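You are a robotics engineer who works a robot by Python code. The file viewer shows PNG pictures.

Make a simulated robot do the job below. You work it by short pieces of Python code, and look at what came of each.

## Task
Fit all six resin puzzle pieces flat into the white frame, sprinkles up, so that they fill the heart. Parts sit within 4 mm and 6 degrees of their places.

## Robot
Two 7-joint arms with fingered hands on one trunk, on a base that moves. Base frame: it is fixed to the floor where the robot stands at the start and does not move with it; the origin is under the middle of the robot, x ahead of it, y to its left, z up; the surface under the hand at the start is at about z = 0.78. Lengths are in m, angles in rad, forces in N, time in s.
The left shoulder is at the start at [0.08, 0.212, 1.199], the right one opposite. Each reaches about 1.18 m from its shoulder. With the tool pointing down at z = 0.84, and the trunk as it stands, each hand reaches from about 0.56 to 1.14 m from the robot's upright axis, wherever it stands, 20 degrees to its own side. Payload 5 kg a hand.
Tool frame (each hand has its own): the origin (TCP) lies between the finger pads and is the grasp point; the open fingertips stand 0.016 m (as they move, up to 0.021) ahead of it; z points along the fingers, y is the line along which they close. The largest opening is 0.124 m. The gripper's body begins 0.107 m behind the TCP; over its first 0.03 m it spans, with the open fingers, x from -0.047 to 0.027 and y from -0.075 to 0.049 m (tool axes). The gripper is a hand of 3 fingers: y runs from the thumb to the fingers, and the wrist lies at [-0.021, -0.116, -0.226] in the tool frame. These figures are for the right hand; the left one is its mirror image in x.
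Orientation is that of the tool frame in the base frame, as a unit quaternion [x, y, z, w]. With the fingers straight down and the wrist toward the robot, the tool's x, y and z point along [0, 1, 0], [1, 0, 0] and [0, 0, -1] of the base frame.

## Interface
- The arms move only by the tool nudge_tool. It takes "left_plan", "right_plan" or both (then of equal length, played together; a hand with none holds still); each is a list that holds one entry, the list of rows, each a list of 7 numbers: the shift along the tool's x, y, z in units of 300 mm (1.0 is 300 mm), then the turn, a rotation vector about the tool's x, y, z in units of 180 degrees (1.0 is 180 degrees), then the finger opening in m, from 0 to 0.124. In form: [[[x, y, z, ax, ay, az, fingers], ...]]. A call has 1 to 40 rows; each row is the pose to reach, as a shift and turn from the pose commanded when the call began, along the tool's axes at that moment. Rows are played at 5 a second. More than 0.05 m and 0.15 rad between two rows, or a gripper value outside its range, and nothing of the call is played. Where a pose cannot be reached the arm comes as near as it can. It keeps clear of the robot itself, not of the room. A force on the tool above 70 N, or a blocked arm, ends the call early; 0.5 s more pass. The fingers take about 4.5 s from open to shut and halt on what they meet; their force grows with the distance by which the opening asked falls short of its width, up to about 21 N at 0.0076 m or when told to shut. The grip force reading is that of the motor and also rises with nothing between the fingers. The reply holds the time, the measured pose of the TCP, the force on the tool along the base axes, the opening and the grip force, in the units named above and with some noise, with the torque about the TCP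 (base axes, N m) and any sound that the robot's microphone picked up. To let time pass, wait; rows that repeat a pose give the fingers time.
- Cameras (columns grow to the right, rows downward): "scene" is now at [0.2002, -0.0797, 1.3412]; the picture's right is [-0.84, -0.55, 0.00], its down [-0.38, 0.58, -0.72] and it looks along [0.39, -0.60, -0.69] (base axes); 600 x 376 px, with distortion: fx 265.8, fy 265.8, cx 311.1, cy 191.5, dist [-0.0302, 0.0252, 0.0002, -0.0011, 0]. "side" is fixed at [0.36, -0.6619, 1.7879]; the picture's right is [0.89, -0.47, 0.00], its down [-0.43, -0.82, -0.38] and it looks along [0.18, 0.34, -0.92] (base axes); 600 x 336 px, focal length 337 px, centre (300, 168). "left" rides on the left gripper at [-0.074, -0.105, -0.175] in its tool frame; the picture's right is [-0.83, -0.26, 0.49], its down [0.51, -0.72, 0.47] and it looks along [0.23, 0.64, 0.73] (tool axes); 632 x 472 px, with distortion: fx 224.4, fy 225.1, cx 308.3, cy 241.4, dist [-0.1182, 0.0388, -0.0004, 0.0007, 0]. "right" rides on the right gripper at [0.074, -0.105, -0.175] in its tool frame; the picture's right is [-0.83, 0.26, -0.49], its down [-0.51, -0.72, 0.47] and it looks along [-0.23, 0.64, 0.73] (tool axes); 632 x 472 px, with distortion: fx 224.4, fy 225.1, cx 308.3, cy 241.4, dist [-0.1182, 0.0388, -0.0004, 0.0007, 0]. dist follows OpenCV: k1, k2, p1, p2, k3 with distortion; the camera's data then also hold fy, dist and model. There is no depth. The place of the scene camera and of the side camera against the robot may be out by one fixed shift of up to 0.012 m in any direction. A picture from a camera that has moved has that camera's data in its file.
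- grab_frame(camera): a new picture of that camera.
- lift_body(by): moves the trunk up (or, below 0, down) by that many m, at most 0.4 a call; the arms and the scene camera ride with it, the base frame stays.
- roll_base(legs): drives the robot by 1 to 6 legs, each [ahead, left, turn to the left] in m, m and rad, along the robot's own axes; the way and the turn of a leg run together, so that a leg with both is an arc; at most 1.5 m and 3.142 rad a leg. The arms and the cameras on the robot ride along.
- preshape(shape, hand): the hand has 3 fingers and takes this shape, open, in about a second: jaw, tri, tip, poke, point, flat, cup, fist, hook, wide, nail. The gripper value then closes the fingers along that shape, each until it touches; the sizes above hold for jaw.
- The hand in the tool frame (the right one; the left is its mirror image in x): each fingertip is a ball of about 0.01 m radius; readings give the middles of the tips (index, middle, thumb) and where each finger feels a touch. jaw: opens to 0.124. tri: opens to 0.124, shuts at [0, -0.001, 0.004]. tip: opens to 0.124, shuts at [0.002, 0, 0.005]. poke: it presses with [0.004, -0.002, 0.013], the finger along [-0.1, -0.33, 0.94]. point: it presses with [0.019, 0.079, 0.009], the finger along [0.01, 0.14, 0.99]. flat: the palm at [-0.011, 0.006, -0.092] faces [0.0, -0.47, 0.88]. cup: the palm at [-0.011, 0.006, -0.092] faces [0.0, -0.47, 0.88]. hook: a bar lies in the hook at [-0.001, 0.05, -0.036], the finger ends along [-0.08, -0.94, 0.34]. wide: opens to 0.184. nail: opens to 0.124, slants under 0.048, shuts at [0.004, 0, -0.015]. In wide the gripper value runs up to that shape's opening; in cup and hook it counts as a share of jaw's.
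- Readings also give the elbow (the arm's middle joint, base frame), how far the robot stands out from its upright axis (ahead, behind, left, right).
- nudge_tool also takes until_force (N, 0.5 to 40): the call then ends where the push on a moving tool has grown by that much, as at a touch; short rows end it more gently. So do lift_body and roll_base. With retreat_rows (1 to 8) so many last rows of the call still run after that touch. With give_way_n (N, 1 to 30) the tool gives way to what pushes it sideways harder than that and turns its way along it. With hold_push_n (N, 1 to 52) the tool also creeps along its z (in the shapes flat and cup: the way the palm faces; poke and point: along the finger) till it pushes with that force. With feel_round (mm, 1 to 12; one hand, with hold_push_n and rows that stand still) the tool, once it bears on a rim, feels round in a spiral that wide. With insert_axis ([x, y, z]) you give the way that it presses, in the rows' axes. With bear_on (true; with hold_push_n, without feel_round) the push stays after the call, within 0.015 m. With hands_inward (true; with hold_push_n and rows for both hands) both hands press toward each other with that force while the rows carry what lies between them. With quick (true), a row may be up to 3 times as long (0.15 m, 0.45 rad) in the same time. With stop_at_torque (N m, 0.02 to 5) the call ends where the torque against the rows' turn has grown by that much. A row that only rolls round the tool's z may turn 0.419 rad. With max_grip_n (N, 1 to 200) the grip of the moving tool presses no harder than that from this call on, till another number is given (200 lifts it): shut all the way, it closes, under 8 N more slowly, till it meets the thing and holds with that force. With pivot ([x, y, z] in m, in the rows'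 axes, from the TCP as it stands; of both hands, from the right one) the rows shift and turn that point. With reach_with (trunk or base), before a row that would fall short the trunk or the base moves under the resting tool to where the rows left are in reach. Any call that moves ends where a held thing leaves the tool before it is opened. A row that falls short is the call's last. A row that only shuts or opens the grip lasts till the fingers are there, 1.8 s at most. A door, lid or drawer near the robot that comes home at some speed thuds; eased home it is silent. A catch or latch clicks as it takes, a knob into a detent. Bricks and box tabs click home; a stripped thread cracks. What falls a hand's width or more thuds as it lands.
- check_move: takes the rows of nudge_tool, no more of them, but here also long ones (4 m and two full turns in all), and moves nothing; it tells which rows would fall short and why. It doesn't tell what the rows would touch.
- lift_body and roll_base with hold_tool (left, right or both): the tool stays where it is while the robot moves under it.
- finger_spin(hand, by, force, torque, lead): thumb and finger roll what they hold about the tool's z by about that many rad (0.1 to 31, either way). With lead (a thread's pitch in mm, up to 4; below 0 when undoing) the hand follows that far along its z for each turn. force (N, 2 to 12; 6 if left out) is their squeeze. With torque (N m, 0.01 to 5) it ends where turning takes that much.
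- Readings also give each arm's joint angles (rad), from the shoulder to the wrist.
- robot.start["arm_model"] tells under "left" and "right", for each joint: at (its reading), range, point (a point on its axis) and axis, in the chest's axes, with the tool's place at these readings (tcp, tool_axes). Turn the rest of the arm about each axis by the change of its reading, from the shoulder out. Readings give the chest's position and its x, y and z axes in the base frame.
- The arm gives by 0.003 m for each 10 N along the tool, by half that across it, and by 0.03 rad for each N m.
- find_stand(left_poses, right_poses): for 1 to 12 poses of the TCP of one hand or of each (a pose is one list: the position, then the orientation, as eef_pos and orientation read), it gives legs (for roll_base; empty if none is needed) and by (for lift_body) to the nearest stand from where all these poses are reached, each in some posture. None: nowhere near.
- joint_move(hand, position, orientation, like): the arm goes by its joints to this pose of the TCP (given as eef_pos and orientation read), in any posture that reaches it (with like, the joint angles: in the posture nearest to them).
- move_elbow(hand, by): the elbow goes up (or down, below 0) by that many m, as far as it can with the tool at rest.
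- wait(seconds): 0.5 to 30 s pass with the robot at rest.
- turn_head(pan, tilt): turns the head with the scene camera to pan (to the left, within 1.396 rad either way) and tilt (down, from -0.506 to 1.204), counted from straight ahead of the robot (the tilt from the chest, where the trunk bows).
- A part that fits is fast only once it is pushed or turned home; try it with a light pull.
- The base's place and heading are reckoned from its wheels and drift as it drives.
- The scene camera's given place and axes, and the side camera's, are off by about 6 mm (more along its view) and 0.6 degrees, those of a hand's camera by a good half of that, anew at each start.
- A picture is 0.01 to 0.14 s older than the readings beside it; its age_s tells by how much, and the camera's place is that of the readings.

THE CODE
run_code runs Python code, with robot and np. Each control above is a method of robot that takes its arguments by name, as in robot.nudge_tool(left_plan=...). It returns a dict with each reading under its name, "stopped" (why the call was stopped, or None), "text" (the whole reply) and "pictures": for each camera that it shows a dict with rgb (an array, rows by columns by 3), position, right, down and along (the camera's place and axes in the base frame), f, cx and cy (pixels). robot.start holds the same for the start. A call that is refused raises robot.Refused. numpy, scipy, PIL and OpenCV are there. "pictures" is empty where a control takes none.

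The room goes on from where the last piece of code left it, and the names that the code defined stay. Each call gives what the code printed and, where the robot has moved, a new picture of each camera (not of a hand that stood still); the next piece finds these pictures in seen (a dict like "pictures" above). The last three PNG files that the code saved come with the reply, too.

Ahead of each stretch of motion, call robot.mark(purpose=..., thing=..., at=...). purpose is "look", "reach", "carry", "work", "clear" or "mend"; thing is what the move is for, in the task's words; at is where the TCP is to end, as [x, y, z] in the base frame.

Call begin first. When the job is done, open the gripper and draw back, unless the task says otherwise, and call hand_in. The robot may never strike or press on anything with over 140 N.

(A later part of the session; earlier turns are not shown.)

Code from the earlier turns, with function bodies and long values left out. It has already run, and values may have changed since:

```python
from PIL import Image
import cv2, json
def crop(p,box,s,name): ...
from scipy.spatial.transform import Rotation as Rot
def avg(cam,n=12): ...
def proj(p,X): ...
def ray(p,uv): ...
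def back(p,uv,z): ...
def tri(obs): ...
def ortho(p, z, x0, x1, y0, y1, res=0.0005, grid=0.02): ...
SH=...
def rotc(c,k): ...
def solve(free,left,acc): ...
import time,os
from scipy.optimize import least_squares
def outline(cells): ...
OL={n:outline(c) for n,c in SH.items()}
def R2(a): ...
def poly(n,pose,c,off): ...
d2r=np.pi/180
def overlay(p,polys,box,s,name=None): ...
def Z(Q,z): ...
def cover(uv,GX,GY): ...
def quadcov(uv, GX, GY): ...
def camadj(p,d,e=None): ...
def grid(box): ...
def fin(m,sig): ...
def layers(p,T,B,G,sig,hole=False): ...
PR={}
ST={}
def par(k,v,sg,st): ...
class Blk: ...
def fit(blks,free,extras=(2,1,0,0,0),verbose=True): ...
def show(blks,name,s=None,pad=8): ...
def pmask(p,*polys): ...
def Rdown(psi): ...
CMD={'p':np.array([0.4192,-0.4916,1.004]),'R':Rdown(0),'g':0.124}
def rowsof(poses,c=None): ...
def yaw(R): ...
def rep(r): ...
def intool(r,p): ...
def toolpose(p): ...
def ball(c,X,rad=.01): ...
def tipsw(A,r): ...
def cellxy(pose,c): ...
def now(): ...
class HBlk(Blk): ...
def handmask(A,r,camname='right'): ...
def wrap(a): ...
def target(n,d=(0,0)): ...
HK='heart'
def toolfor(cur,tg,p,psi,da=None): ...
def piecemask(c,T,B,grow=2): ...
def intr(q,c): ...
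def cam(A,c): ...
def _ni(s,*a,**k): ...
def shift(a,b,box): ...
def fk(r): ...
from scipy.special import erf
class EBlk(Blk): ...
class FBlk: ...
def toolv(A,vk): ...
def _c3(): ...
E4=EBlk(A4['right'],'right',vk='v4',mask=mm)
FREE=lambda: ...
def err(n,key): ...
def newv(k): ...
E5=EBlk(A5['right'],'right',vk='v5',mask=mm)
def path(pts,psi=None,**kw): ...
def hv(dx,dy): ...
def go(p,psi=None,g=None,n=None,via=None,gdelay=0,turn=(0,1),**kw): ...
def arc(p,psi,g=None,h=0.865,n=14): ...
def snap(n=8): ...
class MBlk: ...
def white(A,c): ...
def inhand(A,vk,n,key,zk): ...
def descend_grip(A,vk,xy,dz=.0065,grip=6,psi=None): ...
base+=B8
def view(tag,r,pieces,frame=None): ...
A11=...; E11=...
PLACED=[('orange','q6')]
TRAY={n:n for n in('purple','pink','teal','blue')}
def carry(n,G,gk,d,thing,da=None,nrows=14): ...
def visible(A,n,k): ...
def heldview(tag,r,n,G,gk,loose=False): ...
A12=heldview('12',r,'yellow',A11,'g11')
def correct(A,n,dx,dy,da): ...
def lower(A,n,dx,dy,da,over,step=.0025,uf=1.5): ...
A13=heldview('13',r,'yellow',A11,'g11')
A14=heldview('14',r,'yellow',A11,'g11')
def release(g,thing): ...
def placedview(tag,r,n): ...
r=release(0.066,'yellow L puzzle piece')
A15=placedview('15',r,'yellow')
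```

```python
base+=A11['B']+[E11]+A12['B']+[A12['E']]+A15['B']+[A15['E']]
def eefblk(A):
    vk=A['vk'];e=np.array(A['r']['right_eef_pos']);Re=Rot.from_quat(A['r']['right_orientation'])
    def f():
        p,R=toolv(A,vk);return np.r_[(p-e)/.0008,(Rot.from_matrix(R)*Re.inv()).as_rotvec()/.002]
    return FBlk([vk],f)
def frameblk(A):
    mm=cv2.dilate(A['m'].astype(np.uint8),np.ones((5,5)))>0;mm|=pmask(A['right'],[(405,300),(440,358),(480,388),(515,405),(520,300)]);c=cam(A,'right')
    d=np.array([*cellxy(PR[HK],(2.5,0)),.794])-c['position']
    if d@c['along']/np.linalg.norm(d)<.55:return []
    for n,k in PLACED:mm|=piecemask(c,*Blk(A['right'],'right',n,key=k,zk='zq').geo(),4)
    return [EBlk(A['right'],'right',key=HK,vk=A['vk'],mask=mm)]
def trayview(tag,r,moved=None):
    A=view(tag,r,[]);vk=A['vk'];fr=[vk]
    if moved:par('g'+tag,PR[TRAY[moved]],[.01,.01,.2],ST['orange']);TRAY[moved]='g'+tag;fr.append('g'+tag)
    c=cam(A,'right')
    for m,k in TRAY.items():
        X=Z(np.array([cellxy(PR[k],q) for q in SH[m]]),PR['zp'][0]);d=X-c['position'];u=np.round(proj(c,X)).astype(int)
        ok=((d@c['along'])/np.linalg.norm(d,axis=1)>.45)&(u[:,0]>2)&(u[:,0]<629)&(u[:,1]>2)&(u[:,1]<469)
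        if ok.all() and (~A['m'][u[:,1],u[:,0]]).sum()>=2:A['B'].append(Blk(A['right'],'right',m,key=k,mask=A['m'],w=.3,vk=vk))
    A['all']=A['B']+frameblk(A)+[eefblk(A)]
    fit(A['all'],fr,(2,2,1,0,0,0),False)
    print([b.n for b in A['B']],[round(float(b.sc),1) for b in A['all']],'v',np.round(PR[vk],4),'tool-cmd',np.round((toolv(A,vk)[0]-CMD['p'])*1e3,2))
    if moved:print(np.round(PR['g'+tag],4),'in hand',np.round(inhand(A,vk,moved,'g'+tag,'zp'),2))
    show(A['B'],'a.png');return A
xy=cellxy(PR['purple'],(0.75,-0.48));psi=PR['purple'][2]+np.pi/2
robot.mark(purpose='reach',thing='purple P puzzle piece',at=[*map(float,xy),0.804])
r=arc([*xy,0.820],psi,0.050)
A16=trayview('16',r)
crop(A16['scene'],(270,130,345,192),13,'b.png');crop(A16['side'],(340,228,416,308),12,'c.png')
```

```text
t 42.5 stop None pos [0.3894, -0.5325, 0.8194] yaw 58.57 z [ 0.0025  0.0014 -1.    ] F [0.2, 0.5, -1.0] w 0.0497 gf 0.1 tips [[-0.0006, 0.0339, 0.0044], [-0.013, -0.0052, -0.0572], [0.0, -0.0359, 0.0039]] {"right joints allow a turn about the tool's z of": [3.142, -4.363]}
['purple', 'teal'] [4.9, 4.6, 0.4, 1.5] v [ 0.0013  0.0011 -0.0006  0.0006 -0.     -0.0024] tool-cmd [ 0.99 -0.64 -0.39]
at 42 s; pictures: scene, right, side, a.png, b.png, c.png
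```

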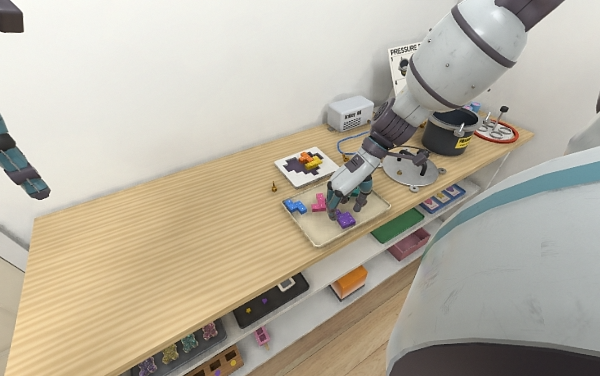

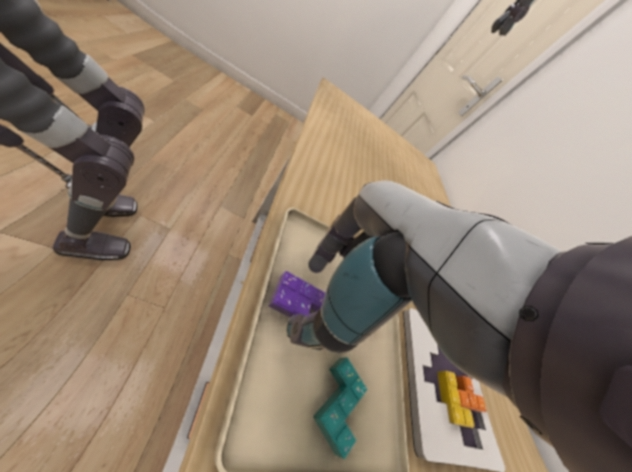

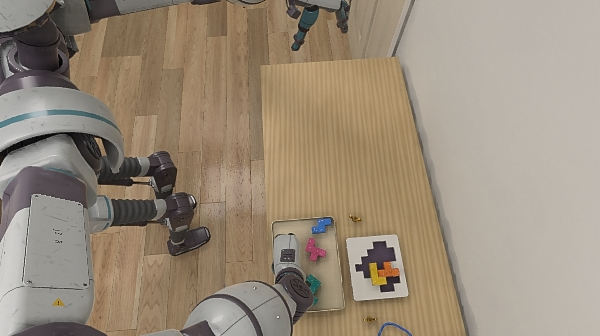

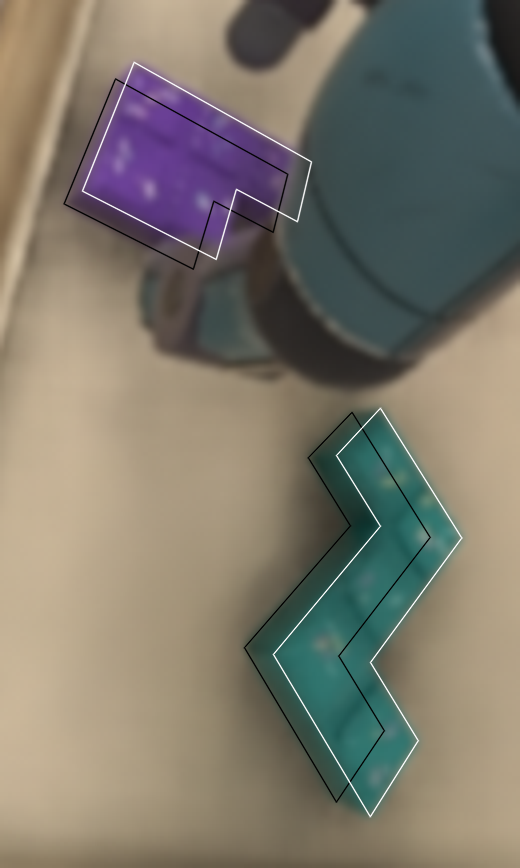

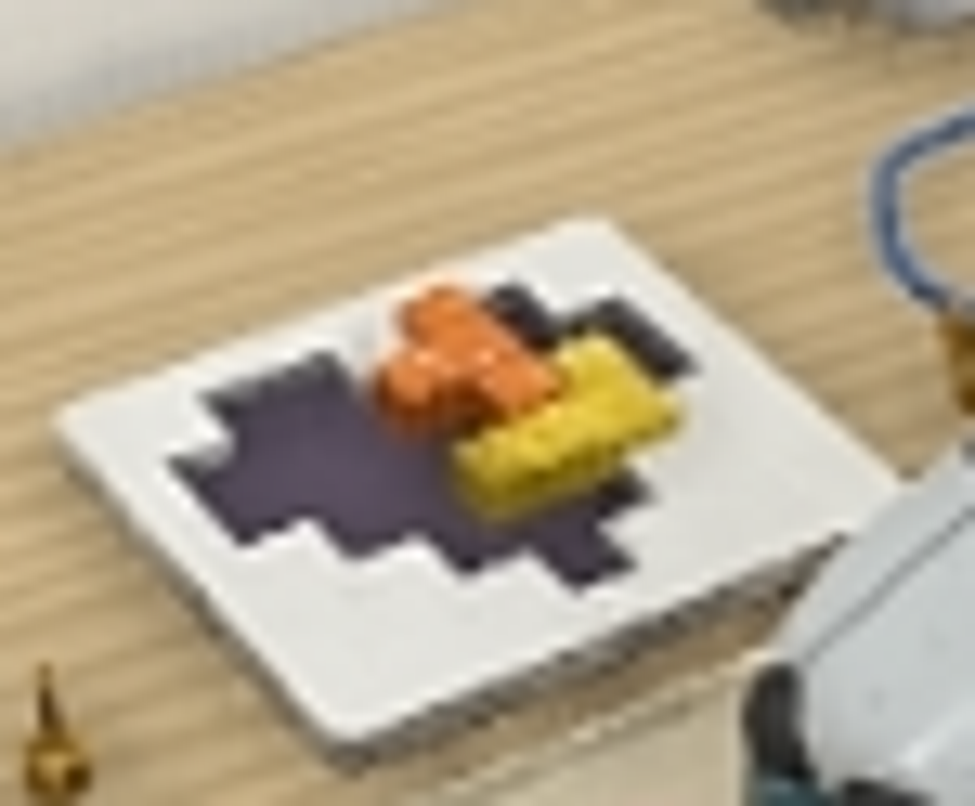

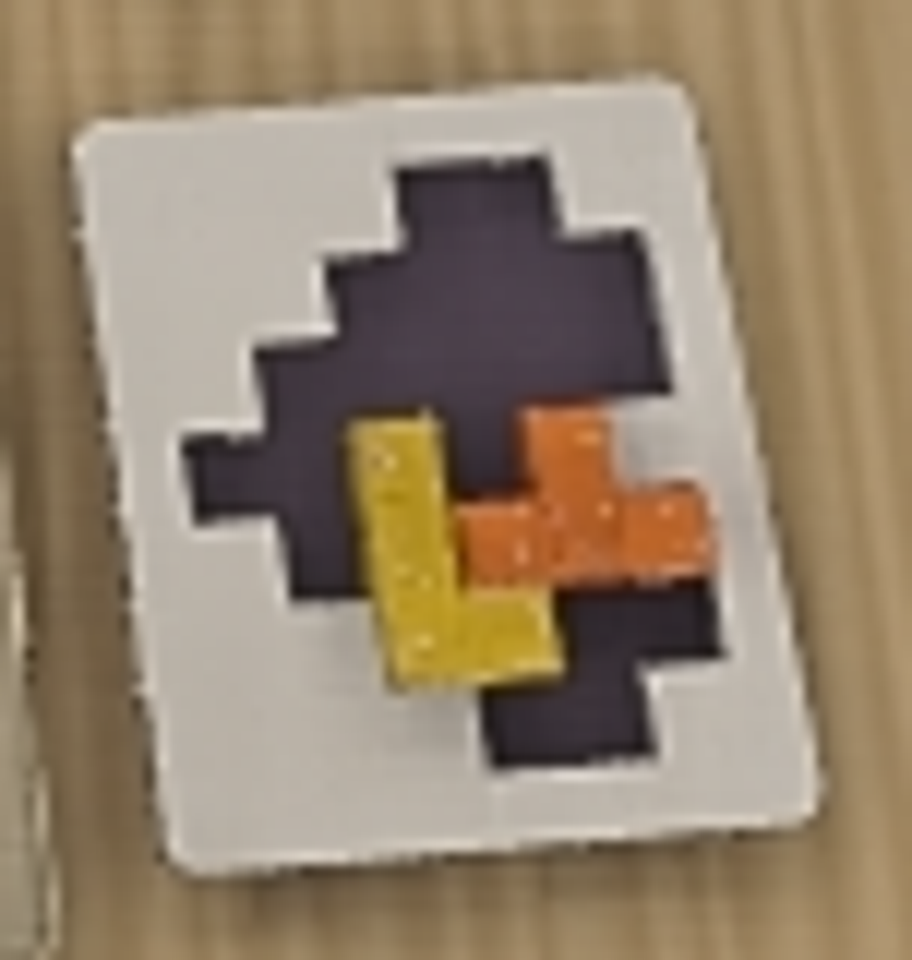

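```python
r=descend_grip(A16,'v16',xy,dz=.0045,grip=6)
A17=trayview('17',r,'purple')
crop(A17['scene'],(310,180,380,240),14,'b.png')
```

```text
t 43.7 stop None pos [0.3875, -0.5301, 0.8041] yaw 58.68 z [ 0.0025  0.0014 -1.    ] F [0.1, -0.6, 0.2] w 0.0497 gf 0.1 tips [[-0.0006, 0.0339, 0.0044], [-0.013, -0.0052, -0.0572], [0.0, -0.0359, 0.0039]] {"right joints allow a turn about the tool's z of": [3.142, -4.189]}
t 45.2 stop None pos [0.3875, -0.5303, 0.8042] yaw 58.68 z [ 0.0025  0.0014 -1.    ] F [0.5, 0.8, -0.7] w 0.0365 gf 6.1 tips [[0.0013, 0.026, 0.0048], [-0.0126, -0.0051, -0.064], [-0.0012, -0.0295, 0.0036]] {'left_mean force': [-0.02, -0.09, 0.08], 'right_mean force': [-0.02, 0.06, 0.15], 'right_touch': [[0.0018, 0.019, 0.0053], None, [0.0002, -0.0197, 0.0048]], "right joints allow a turn about the tool's z of": [3.142, -4.189]}
['purple', 'teal'] [5.3, 4.9, 0.4, 2.3] v [-0.      0.0015  0.0005 -0.      0.0005 -0.0018] tool-cmd [ 0.69 -0.25  0.26]
[ 0.3812 -0.5143 -0.5464] in hand [ -0.6    1.74   5.16 -89.85]
at 45 s; pictures: scene, right, side, a.png, b.png
```

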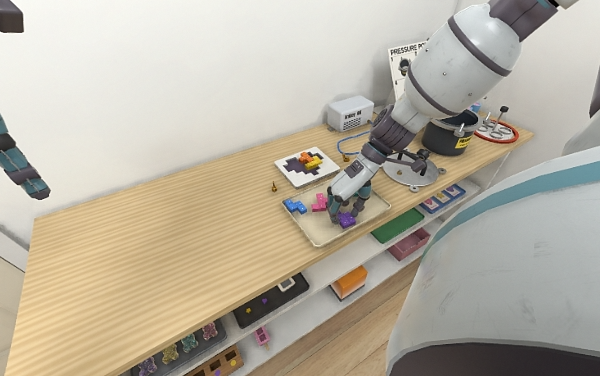

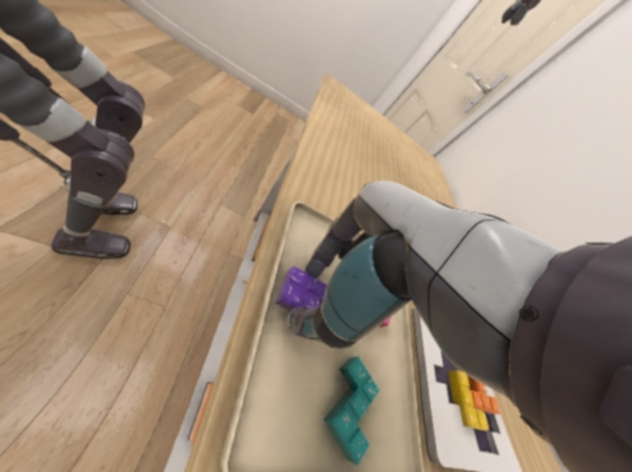

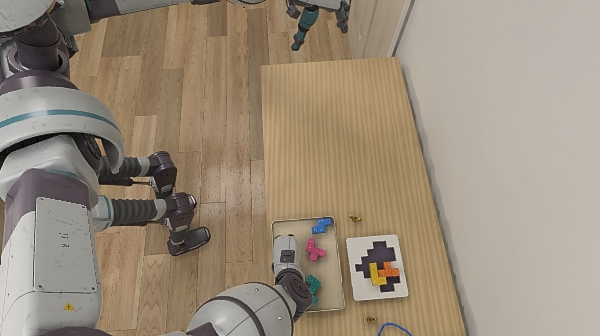

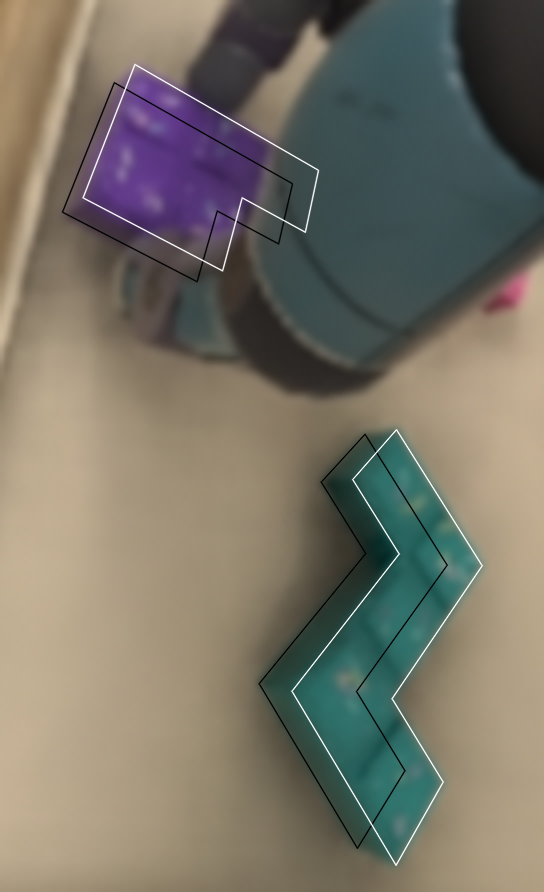

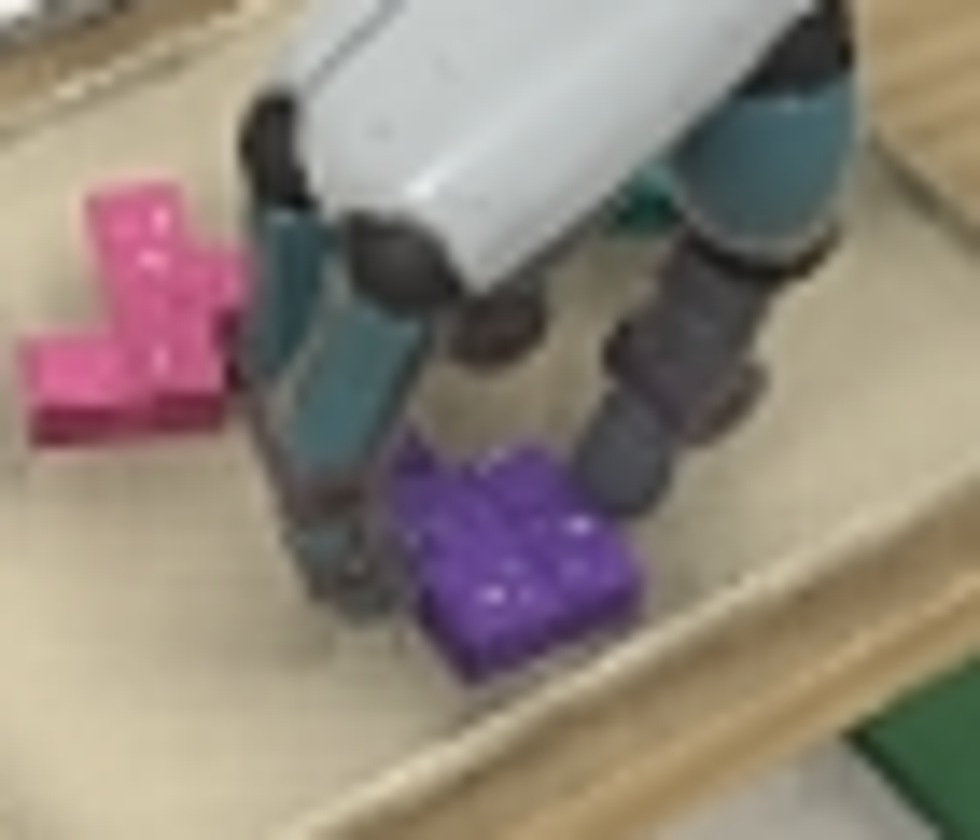

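```python
base+=A16['all']+A17['all']
r=carry('purple',A17,'g17',(0,-.3),'purple P puzzle piece');print(r['right_joint angles'],r['right_elbow'])
A18=heldview('18',r,'purple',A17,'g17')
Image.fromarray(np.hstack([overlay(A['right'],[],(265,255,335,325),9) for A in(A17,A18)])).save('c.png')
```

```text
t 51.9 stop None pos [0.6381, -0.6299, 0.8206] yaw -113.77 z [ 0.0015 -0.0024 -1.    ] F [0.4, 0.1, 0.6] w 0.0361 gf 5.9 tips [[0.0008, 0.0268, 0.0054], [-0.0116, -0.0036, -0.0715], [0.0001, -0.0277, 0.0039]] {'right_touch': [[0.0009, 0.0187, 0.0048], None, [-0.0001, -0.0204, 0.0048]], "right joints allow a turn about the tool's z of": [0.698, -5.061]}
[1.244, 1.159, -0.78, 1.649, 0.768, -2.009, 2.232] [0.2396, -0.6415, 1.053]
v [ 0.0004 -0.0008 -0.     -0.0032 -0.0023 -0.0047] tool-cmd [-1.29 -2.1   0.37] yaw-cmd -0.33 edge rms 0.10 n 74 sc 7.7
in hand: tray [ -0.6    1.74   5.16 -89.85] now [ -1.54   2.74   5.16 -90.56]
purple off in heart axes mm [-1.23 -3.73] deg -0.75 top over frame mm 22.9 tilt deg [-0.1  0. ]
by tray grip: purple off in heart axes mm [-0.29 -2.74] deg -0.03
at 52 s; pictures: scene, right, side, a.png, b.png, c.png
```

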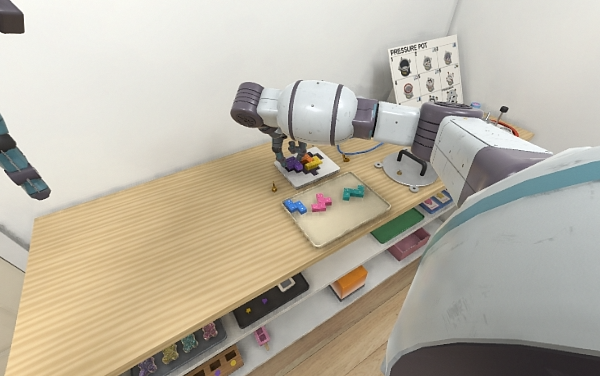

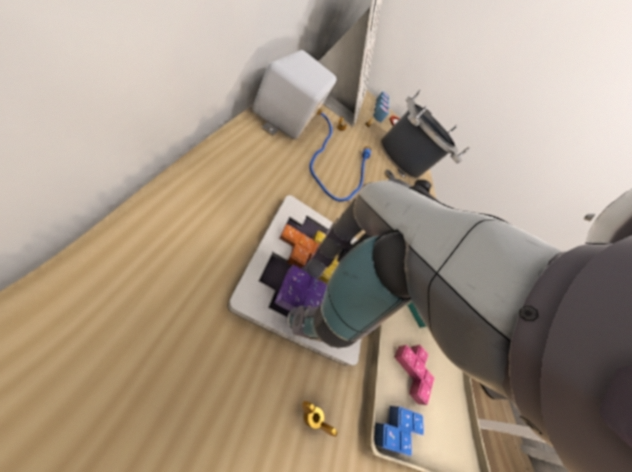

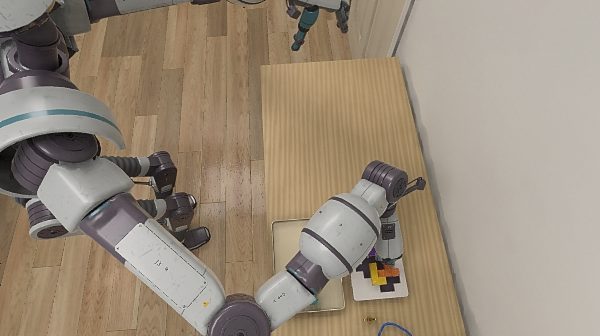

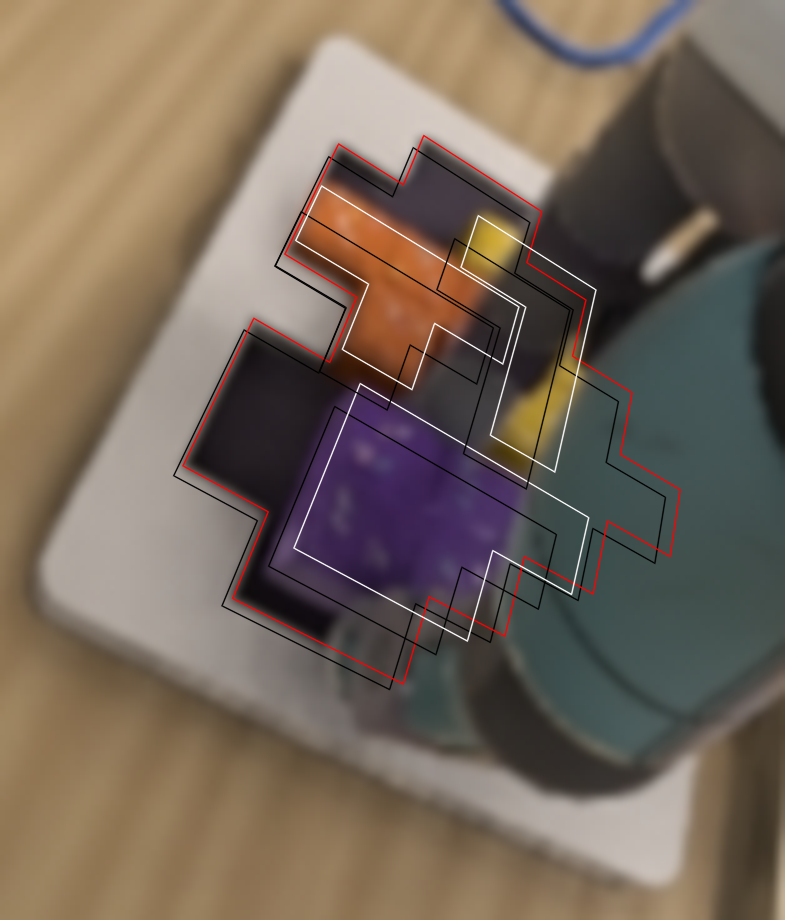

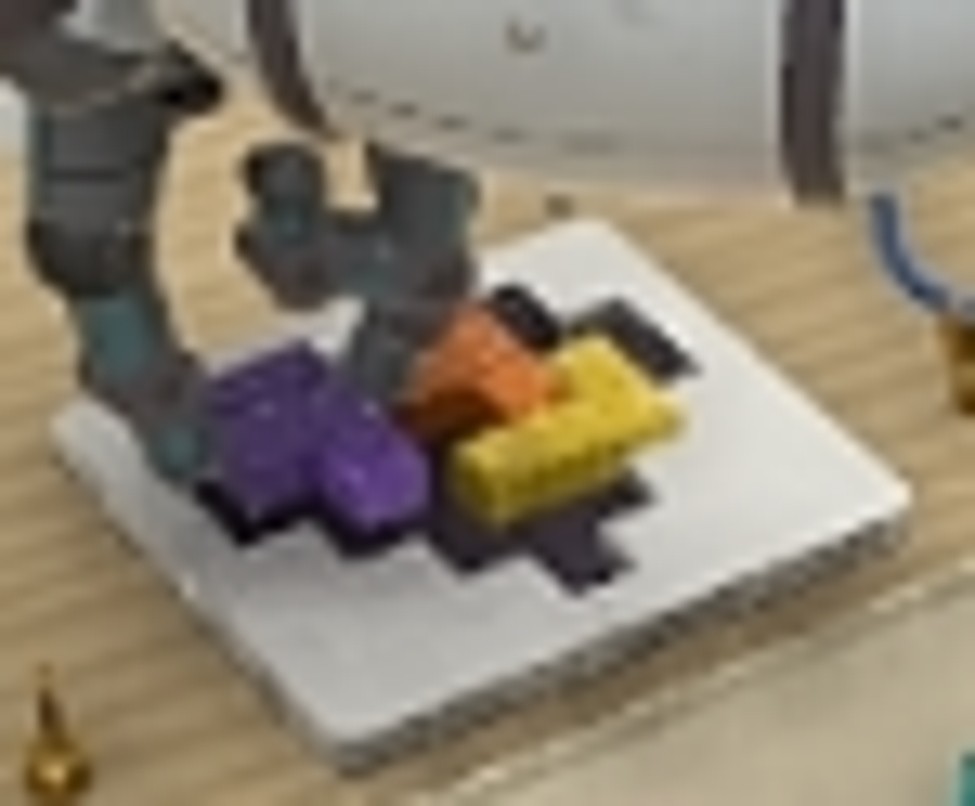

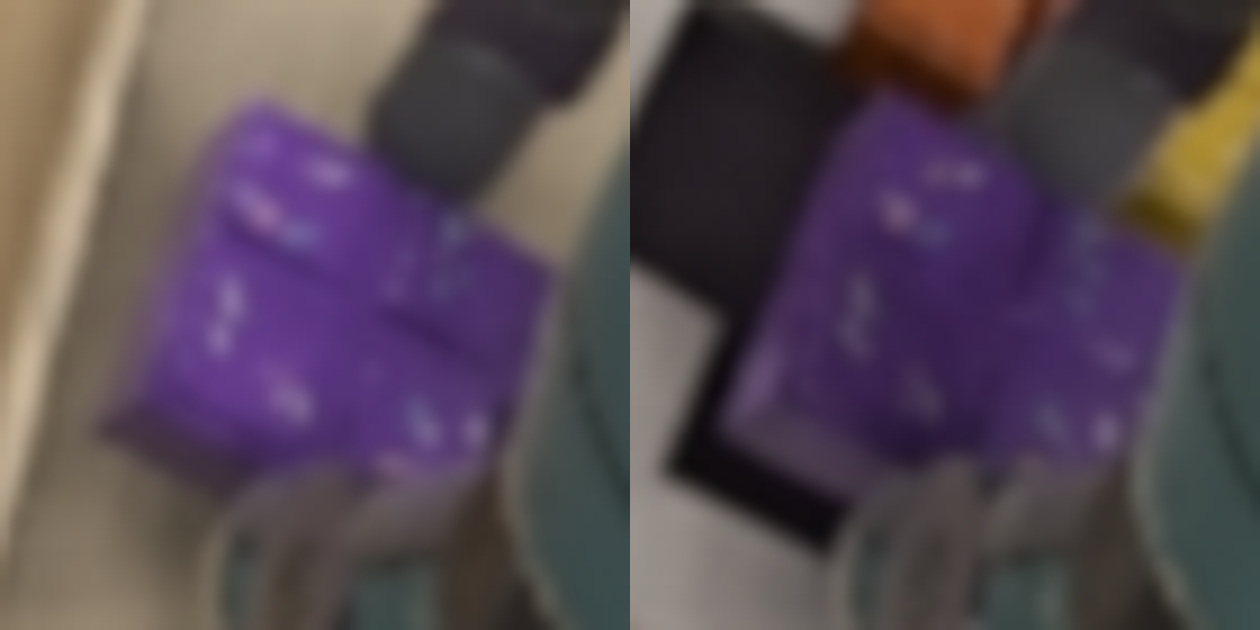

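```python
mP=A18['m']|piecemask(A18['M'].camera(),*A18['M'].sub[0].geo(),3)
M18=MBlk(A18['right'],'right',PLACED,vk='v18',mask=mP)
M16=MBlk(A16['right'],'right',PLACED,vk='v16',mask=A16['m']|pmask(A16['right'],[(405,300),(440,358),(480,388),(515,405),(520,300)]),w=.2)
for nm,M in(('18',M18),('15',A15['M']),('16',M16),('side',MBlk(A16['side'],'side',PLACED)),('scene',MBlk(A16['scene'],'scene',PLACED))):
    for n,k in PLACED:par('t_'+n,PR[k],[.003,.003,.1],ST['orange'])
    m=MBlk(M.p,M.cam,[(n,'t_'+n) for n,k in PLACED],vk=M.vk,mask=M.mask);fit([m],['t_'+n for n,k in PLACED],(1,0,0,0),False)
    for n,k in PLACED:print(nm,end=' ');err(n,'t_'+n)
base+=[M18,A15['M'],M16,A18['E']]+A18['B']+[eefblk(A) for A in(A11,A12,A15,A18)]
def keysof(bl): return sorted({k for b in bl for k in b.keys}-{'dp'})
t=time.time();fit(base,keysof(base),(0,0,0,0),False);print(time.time()-t)
for k in('c_right','i_right','poff','hoff','th','zp','zf','zq','heart','purple','g17','v17','v18','fr'):print(k,np.round(PR[k],5))
for n,k in PLACED:err(n,k)
def bygrip(A,n,G,gk):
    ih=inhand(G,G['vk'],n,gk,'zp');p,R=toolv(A,A['vk']);c=p+R@ih[:3]*1e-3;a=yaw(R)+ih[3]*d2r
    PR[A['hk']][:]=[*(c[:2]-R2(a)@np.mean(SH[n],0)*PR['cell'][0]),a,c[2],0,0];print('in hand',np.round(ih,2));return err(n,A['hk'])
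bygrip(A18,'purple',A17,'g17')
a=overlay(A17['B'][0].camera(),[(g,c) for g,c in zip(A17['B'][0].geo(),((255,255,255),(0,255,0)))],(268,258,332,322),12)
b=overlay(A18['M'].camera(),[(g,c) for g,c in zip(A18['M'].sub[0].geo(),((255,255,255),(0,255,0)))],(268,258,332,322),12)
Image.fromarray(np.hstack([a,b])).save('a.png')
```

```text
18 orange off in heart axes mm [ 0.7  -2.51] deg 1.00 
18 yellow off in heart axes mm [-0.08 -2.18] deg -0.77 
15 orange off in heart axes mm [0.74 1.  ] deg 0.60 
15 yellow off in heart axes mm [0.04 0.03] deg 0.24 
16 orange off in heart axes mm [ 3.25 -0.32] deg -0.08 
16 yellow off in heart axes mm [ 2.6  -0.49] deg 0.38 
side orange off in heart axes mm [ 0.82 -0.19] deg -0.40 
side yellow off in heart axes mm [ 0.35 -0.26] deg 0.13 
scene orange off in heart axes mm [ 1.44 -1.38] deg 0.12 
scene yellow off in heart axes mm [ 0.86 -1.24] deg -0.50 
31.066483974456787
c_right [-0.00011 -0.00252 -0.00335  0.00095 -0.00089 -0.00636]
i_right [ 0.00104 -0.86603  0.34374  0.00012 -0.00002]
poff [-0.00067]
hoff [-0.00009]
th [0.01217]
zp [0.79885]
zf [0.79316]
zq [0.80015]
heart [ 0.56116 -0.64879 -0.4141 ]
purple [ 0.38127 -0.51516 -0.54472]
g17 [ 0.38082 -0.51486 -0.5474 ]
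v17 [-0.00035  0.00065  0.00017 -0.00023  0.00077 -0.00034]
v18 [ 0.00041  0.      -0.00052 -0.00184 -0.00045 -0.00216]
fr [-0.02628  0.12636 -0.08639  0.08633]
orange off in heart axes mm [ 0.29 -0.66] deg 0.22 
yellow off in heart axes mm [-0.21 -0.88] deg 0.52 
in hand [ -0.55   1.88   4.99 -89.99]
purple off in heart axes mm [-0.15 -2.41] deg -0.08 top over frame mm 23.5 tilt deg [0. 0.]
at 52 s; pictures: a.png
```

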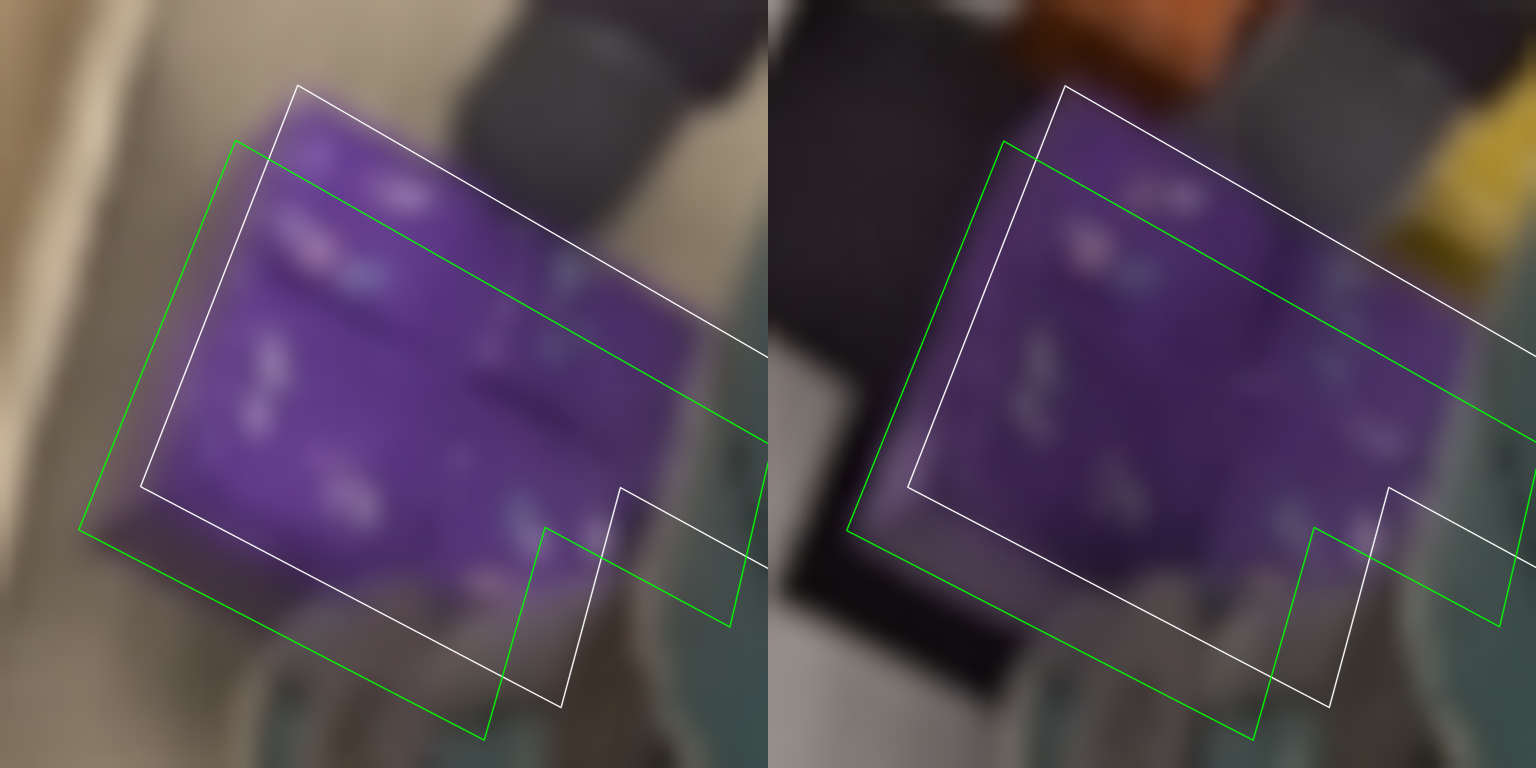

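```python
def esf(E,ids):
    c=E.camera();Ed=E.edges();I=E.p['rgbf'][...,1];D=[];V=[]
    for i in ids:
        a,b=proj(c,Ed[i]);L=np.linalg.norm(b-a);e=(b-a)/L;n=np.array([e[1],-e[0]])
        if n@(proj(c,Ed[i][0]+np.cross(Ed[i][1]-Ed[i][0],[0,0,1])*.01)-a)<0:n=-n
        YY,XX=np.mgrid[:I.shape[0],:I.shape[1]];t=(XX-a[0])*e[0]+(YY-a[1])*e[1];d=(XX-a[0])*n[0]+(YY-a[1])*n[1]
        m=(t>5)&(t<L-5)&(abs(d)<6)&~E.mask;D+=list(d[m]);V+=list(I[m])
    return np.array(D),np.array(V)
print(OL['heart'][0][:10])
for E in(E4,E5):
    D,V=esf(E,[0,1,2,3,4,5,6])
    print([int(V[abs(D-x)<.25].mean()) for x in np.arange(-5,5.1,.5)])
    for g in(1,1.5,2.2,3):
        f=lambda q:((q[0]**g+(q[1]**g-q[0]**g)*.5*(1+erf((D-q[2])/q[3]/2**.5)))**(1/g)-V)[abs(D)<4]
        s=least_squares(f,[50,190,0,1.2]);print(g,np.round(s.x,2),round(np.std(s.fun),2))
```

```text
[[-0.5 -0.5]
 [ 0.5 -0.5]
 [ 0.5 -1.5]
 [ 1.5 -1.5]
 [ 1.5 -2.5]
 [ 2.5 -2.5]
 [ 2.5 -3.5]
 [ 4.5 -3.5]
 [ 4.5 -2.5]
 [ 5.5 -2.5]]
[49, 49, 47, 47, 46, 46, 46, 52, 65, 85, 108, 131, 150, 164, 172, 177, 178, 177, 177, 177, 178]
1 [ 45.93 178.16   0.11   1.03] 6.75
1.5 [ 46.16 178.33   0.3    1.01] 6.71
2.2 [ 46.44 178.51   0.54   0.97] 6.69
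3 [ 46.68 178.66   0.76   0.92] 6.67
[47, 48, 46, 46, 44, 43, 45, 51, 64, 84, 107, 131, 149, 163, 171, 175, 177, 176, 176, 176, 177]
1 [ 44.25 176.83   0.08   1.04] 8.72
1.5 [ 44.5  176.99   0.28   1.01] 8.69
2.2 [ 44.78 177.17   0.52   0.97] 8.67
3 [ 45.04 177.31   0.74   0.92] 8.66
at 52 s; pictures: none, as the robot has not moved
```

```python
PR['dp'][:]=.0052
r=lower(A18,'purple',0.1,1.8,0.1,1.5)
def hv2(tag,r,n,G,gk):
    A=heldview(tag,r,n,G,gk);bygrip(A,n,G,gk);g=G['B'][[b.n for b in G['B']].index(n)]
    uv=proj(g.camera(),np.vstack(g.geo()));c=np.round(uv.mean(0)).astype(int);bx=(c[0]-42,c[1]-42,c[0]+36,c[1]+42)
    cols=((255,255,255),(0,255,0));a=overlay(g.camera(),list(zip(g.geo(),cols)),bx,9)
    b=overlay(A['M'].camera(),list(zip(A['M'].sub[0].geo(),cols))+[(A['E'].geo()[0],(255,0,0))],bx,9)
    Image.fromarray(np.hstack([a,b])).save('c.png');return A
A19=hv2('19',r,'purple',A17,'g17')
```

```text
t 53.3 stop None pos [0.6406, -0.6287, 0.8112] yaw -113.65 z [-0.0004 -0.002  -1.    ] F [0.2, 0.6, -1.2] w 0.0361 gf 6.0 tips [[0.0008, 0.0268, 0.0054], [-0.0116, -0.0036, -0.0715], [0.0001, -0.0277, 0.0039]] {'right_touch': [[0.0007, 0.0194, 0.0047], None, [0.0002, -0.0199, 0.0053]], "right joints allow a turn about the tool's z of": [0.698, -5.061]}
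v [-0.0008 -0.0009  0.0001 -0.0025  0.0006 -0.001 ] tool-cmd [-0.87 -0.71 -0.8 ] yaw-cmd -0.22 edge rms 0.08 n 62 sc 6.8
in hand: tray [ -0.55   1.88   4.99 -89.99] now [ -1.26   3.27   4.99 -89.07]
purple off in heart axes mm [-0.49 -1.22] deg 0.89 top over frame mm 12.9 tilt deg [ 0.  -0.1]
by tray grip: purple off in heart axes mm [0.21 0.17] deg -0.02 
in hand [ -0.55   1.88   4.99 -89.99]
purple off in heart axes mm [0.21 0.17] deg -0.02 top over frame mm 12.9 tilt deg [0. 0.]
at 53 s; pictures: scene, right, side, a.png, b.png, c.png
```

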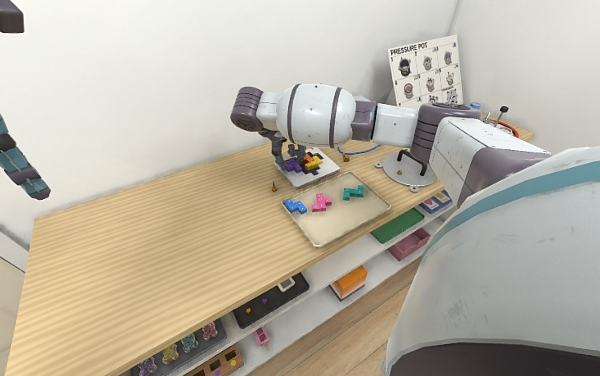

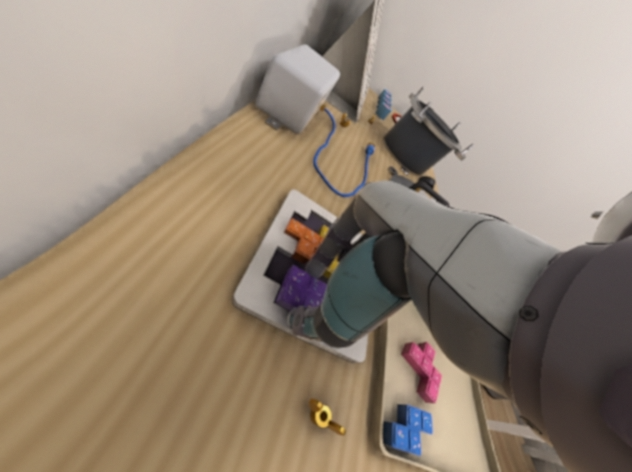

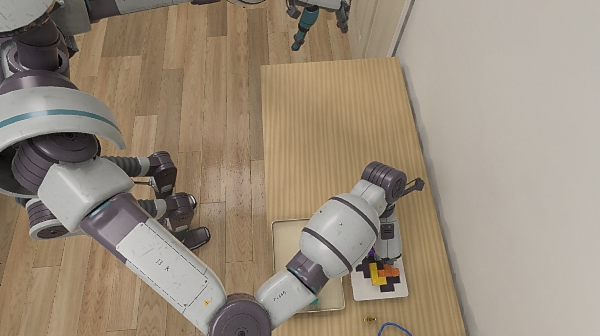

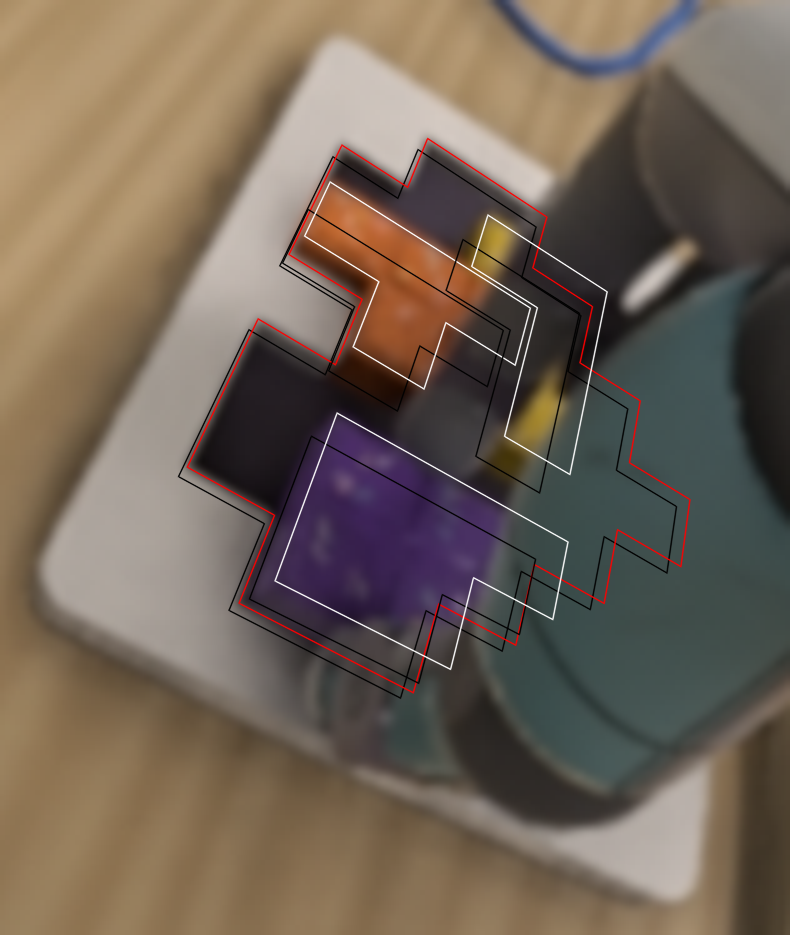

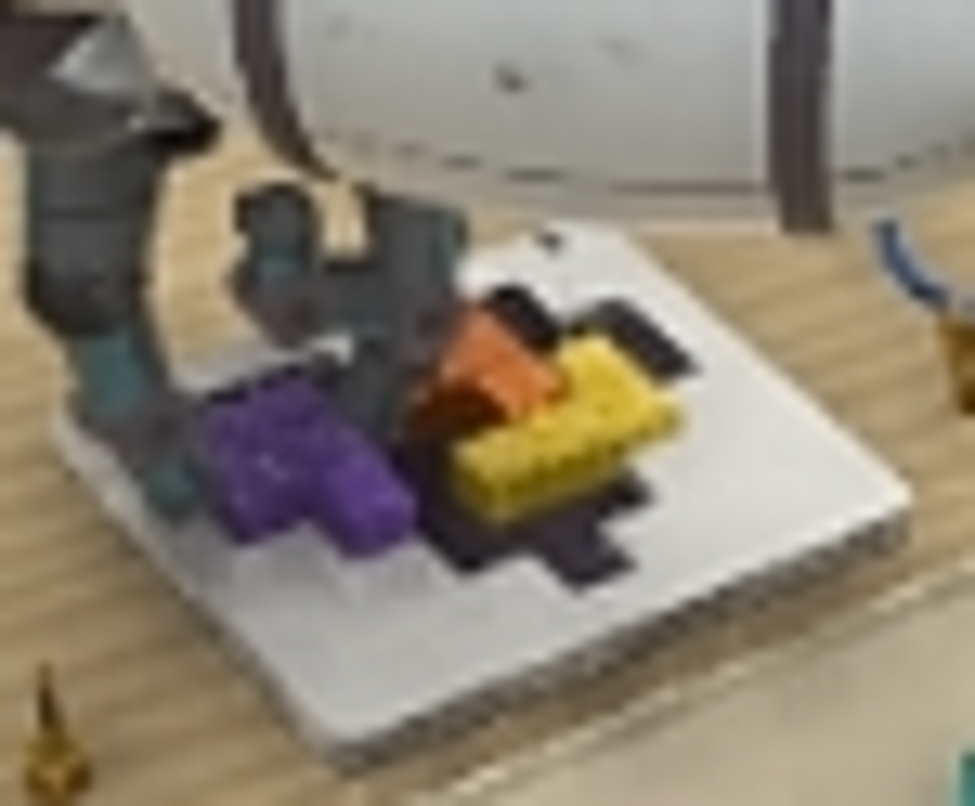

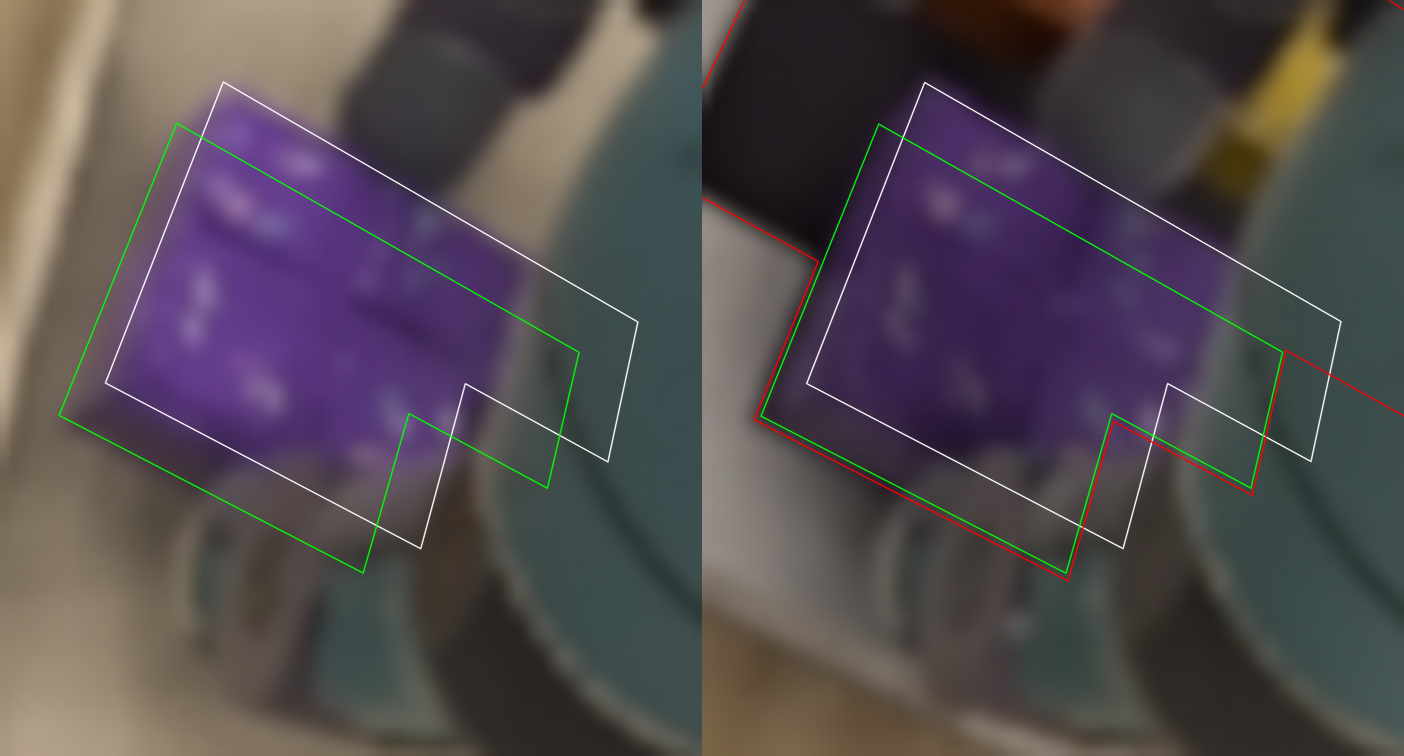

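```python
r=lower(A19,'purple',-.1,-.25,0,-5.5,step=.001)
A20=hv2('20',r,'purple',A17,'g17')
```

```text
t 54.9 stop stopped in row 5 (right hand): the force on the tool changed by as much as was asked; the commanded pose now lies on the row's line, as far along as the tool got pos [0.6414, -0.6292, 0.8106] yaw -113.77 z [ 0.0015 -0.0024 -1.    ] F [1.1, -0.2, 1.8] w 0.0349 gf 5.9 tips [[0.0008, 0.0268, 0.0054], [-0.0116, -0.0036, -0.0715], [0.0001, -0.0277, 0.0039]] {'right_touch': [[0.0006, 0.0192, 0.0051], None, [0.0008, -0.0203, 0.0046]], "right joints allow a turn about the tool's z of": [0.698, -5.061], 'stopped in row 5 (right hand)': "the force on the tool changed by as much as was asked; the commanded pose now lies on the row's line, as far along as the tool got"}
v [-0.0007  0.0002 -0.     -0.0017 -0.0007 -0.0018] tool-cmd [-0.86 -1.27  0.03] yaw-cmd -0.27 edge rms 0.09 n 61 sc 5.9
in hand: tray [ -0.55   1.88   4.99 -89.99] now [ -1.46   2.97   4.99 -88.11]
purple off in heart axes mm [-0.58 -1.68] deg 1.80 top over frame mm 11.9 tilt deg [ 0.1 -0. ]
by tray grip: purple off in heart axes mm [ 0.33 -0.59] deg -0.07 
in hand [ -0.55   1.88   4.99 -89.99]
purple off in heart axes mm [ 0.33 -0.59] deg -0.07 top over frame mm 11.9 tilt deg [0. 0.]
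at 55 s; pictures: scene, side, a.png, b.png, c.png
```

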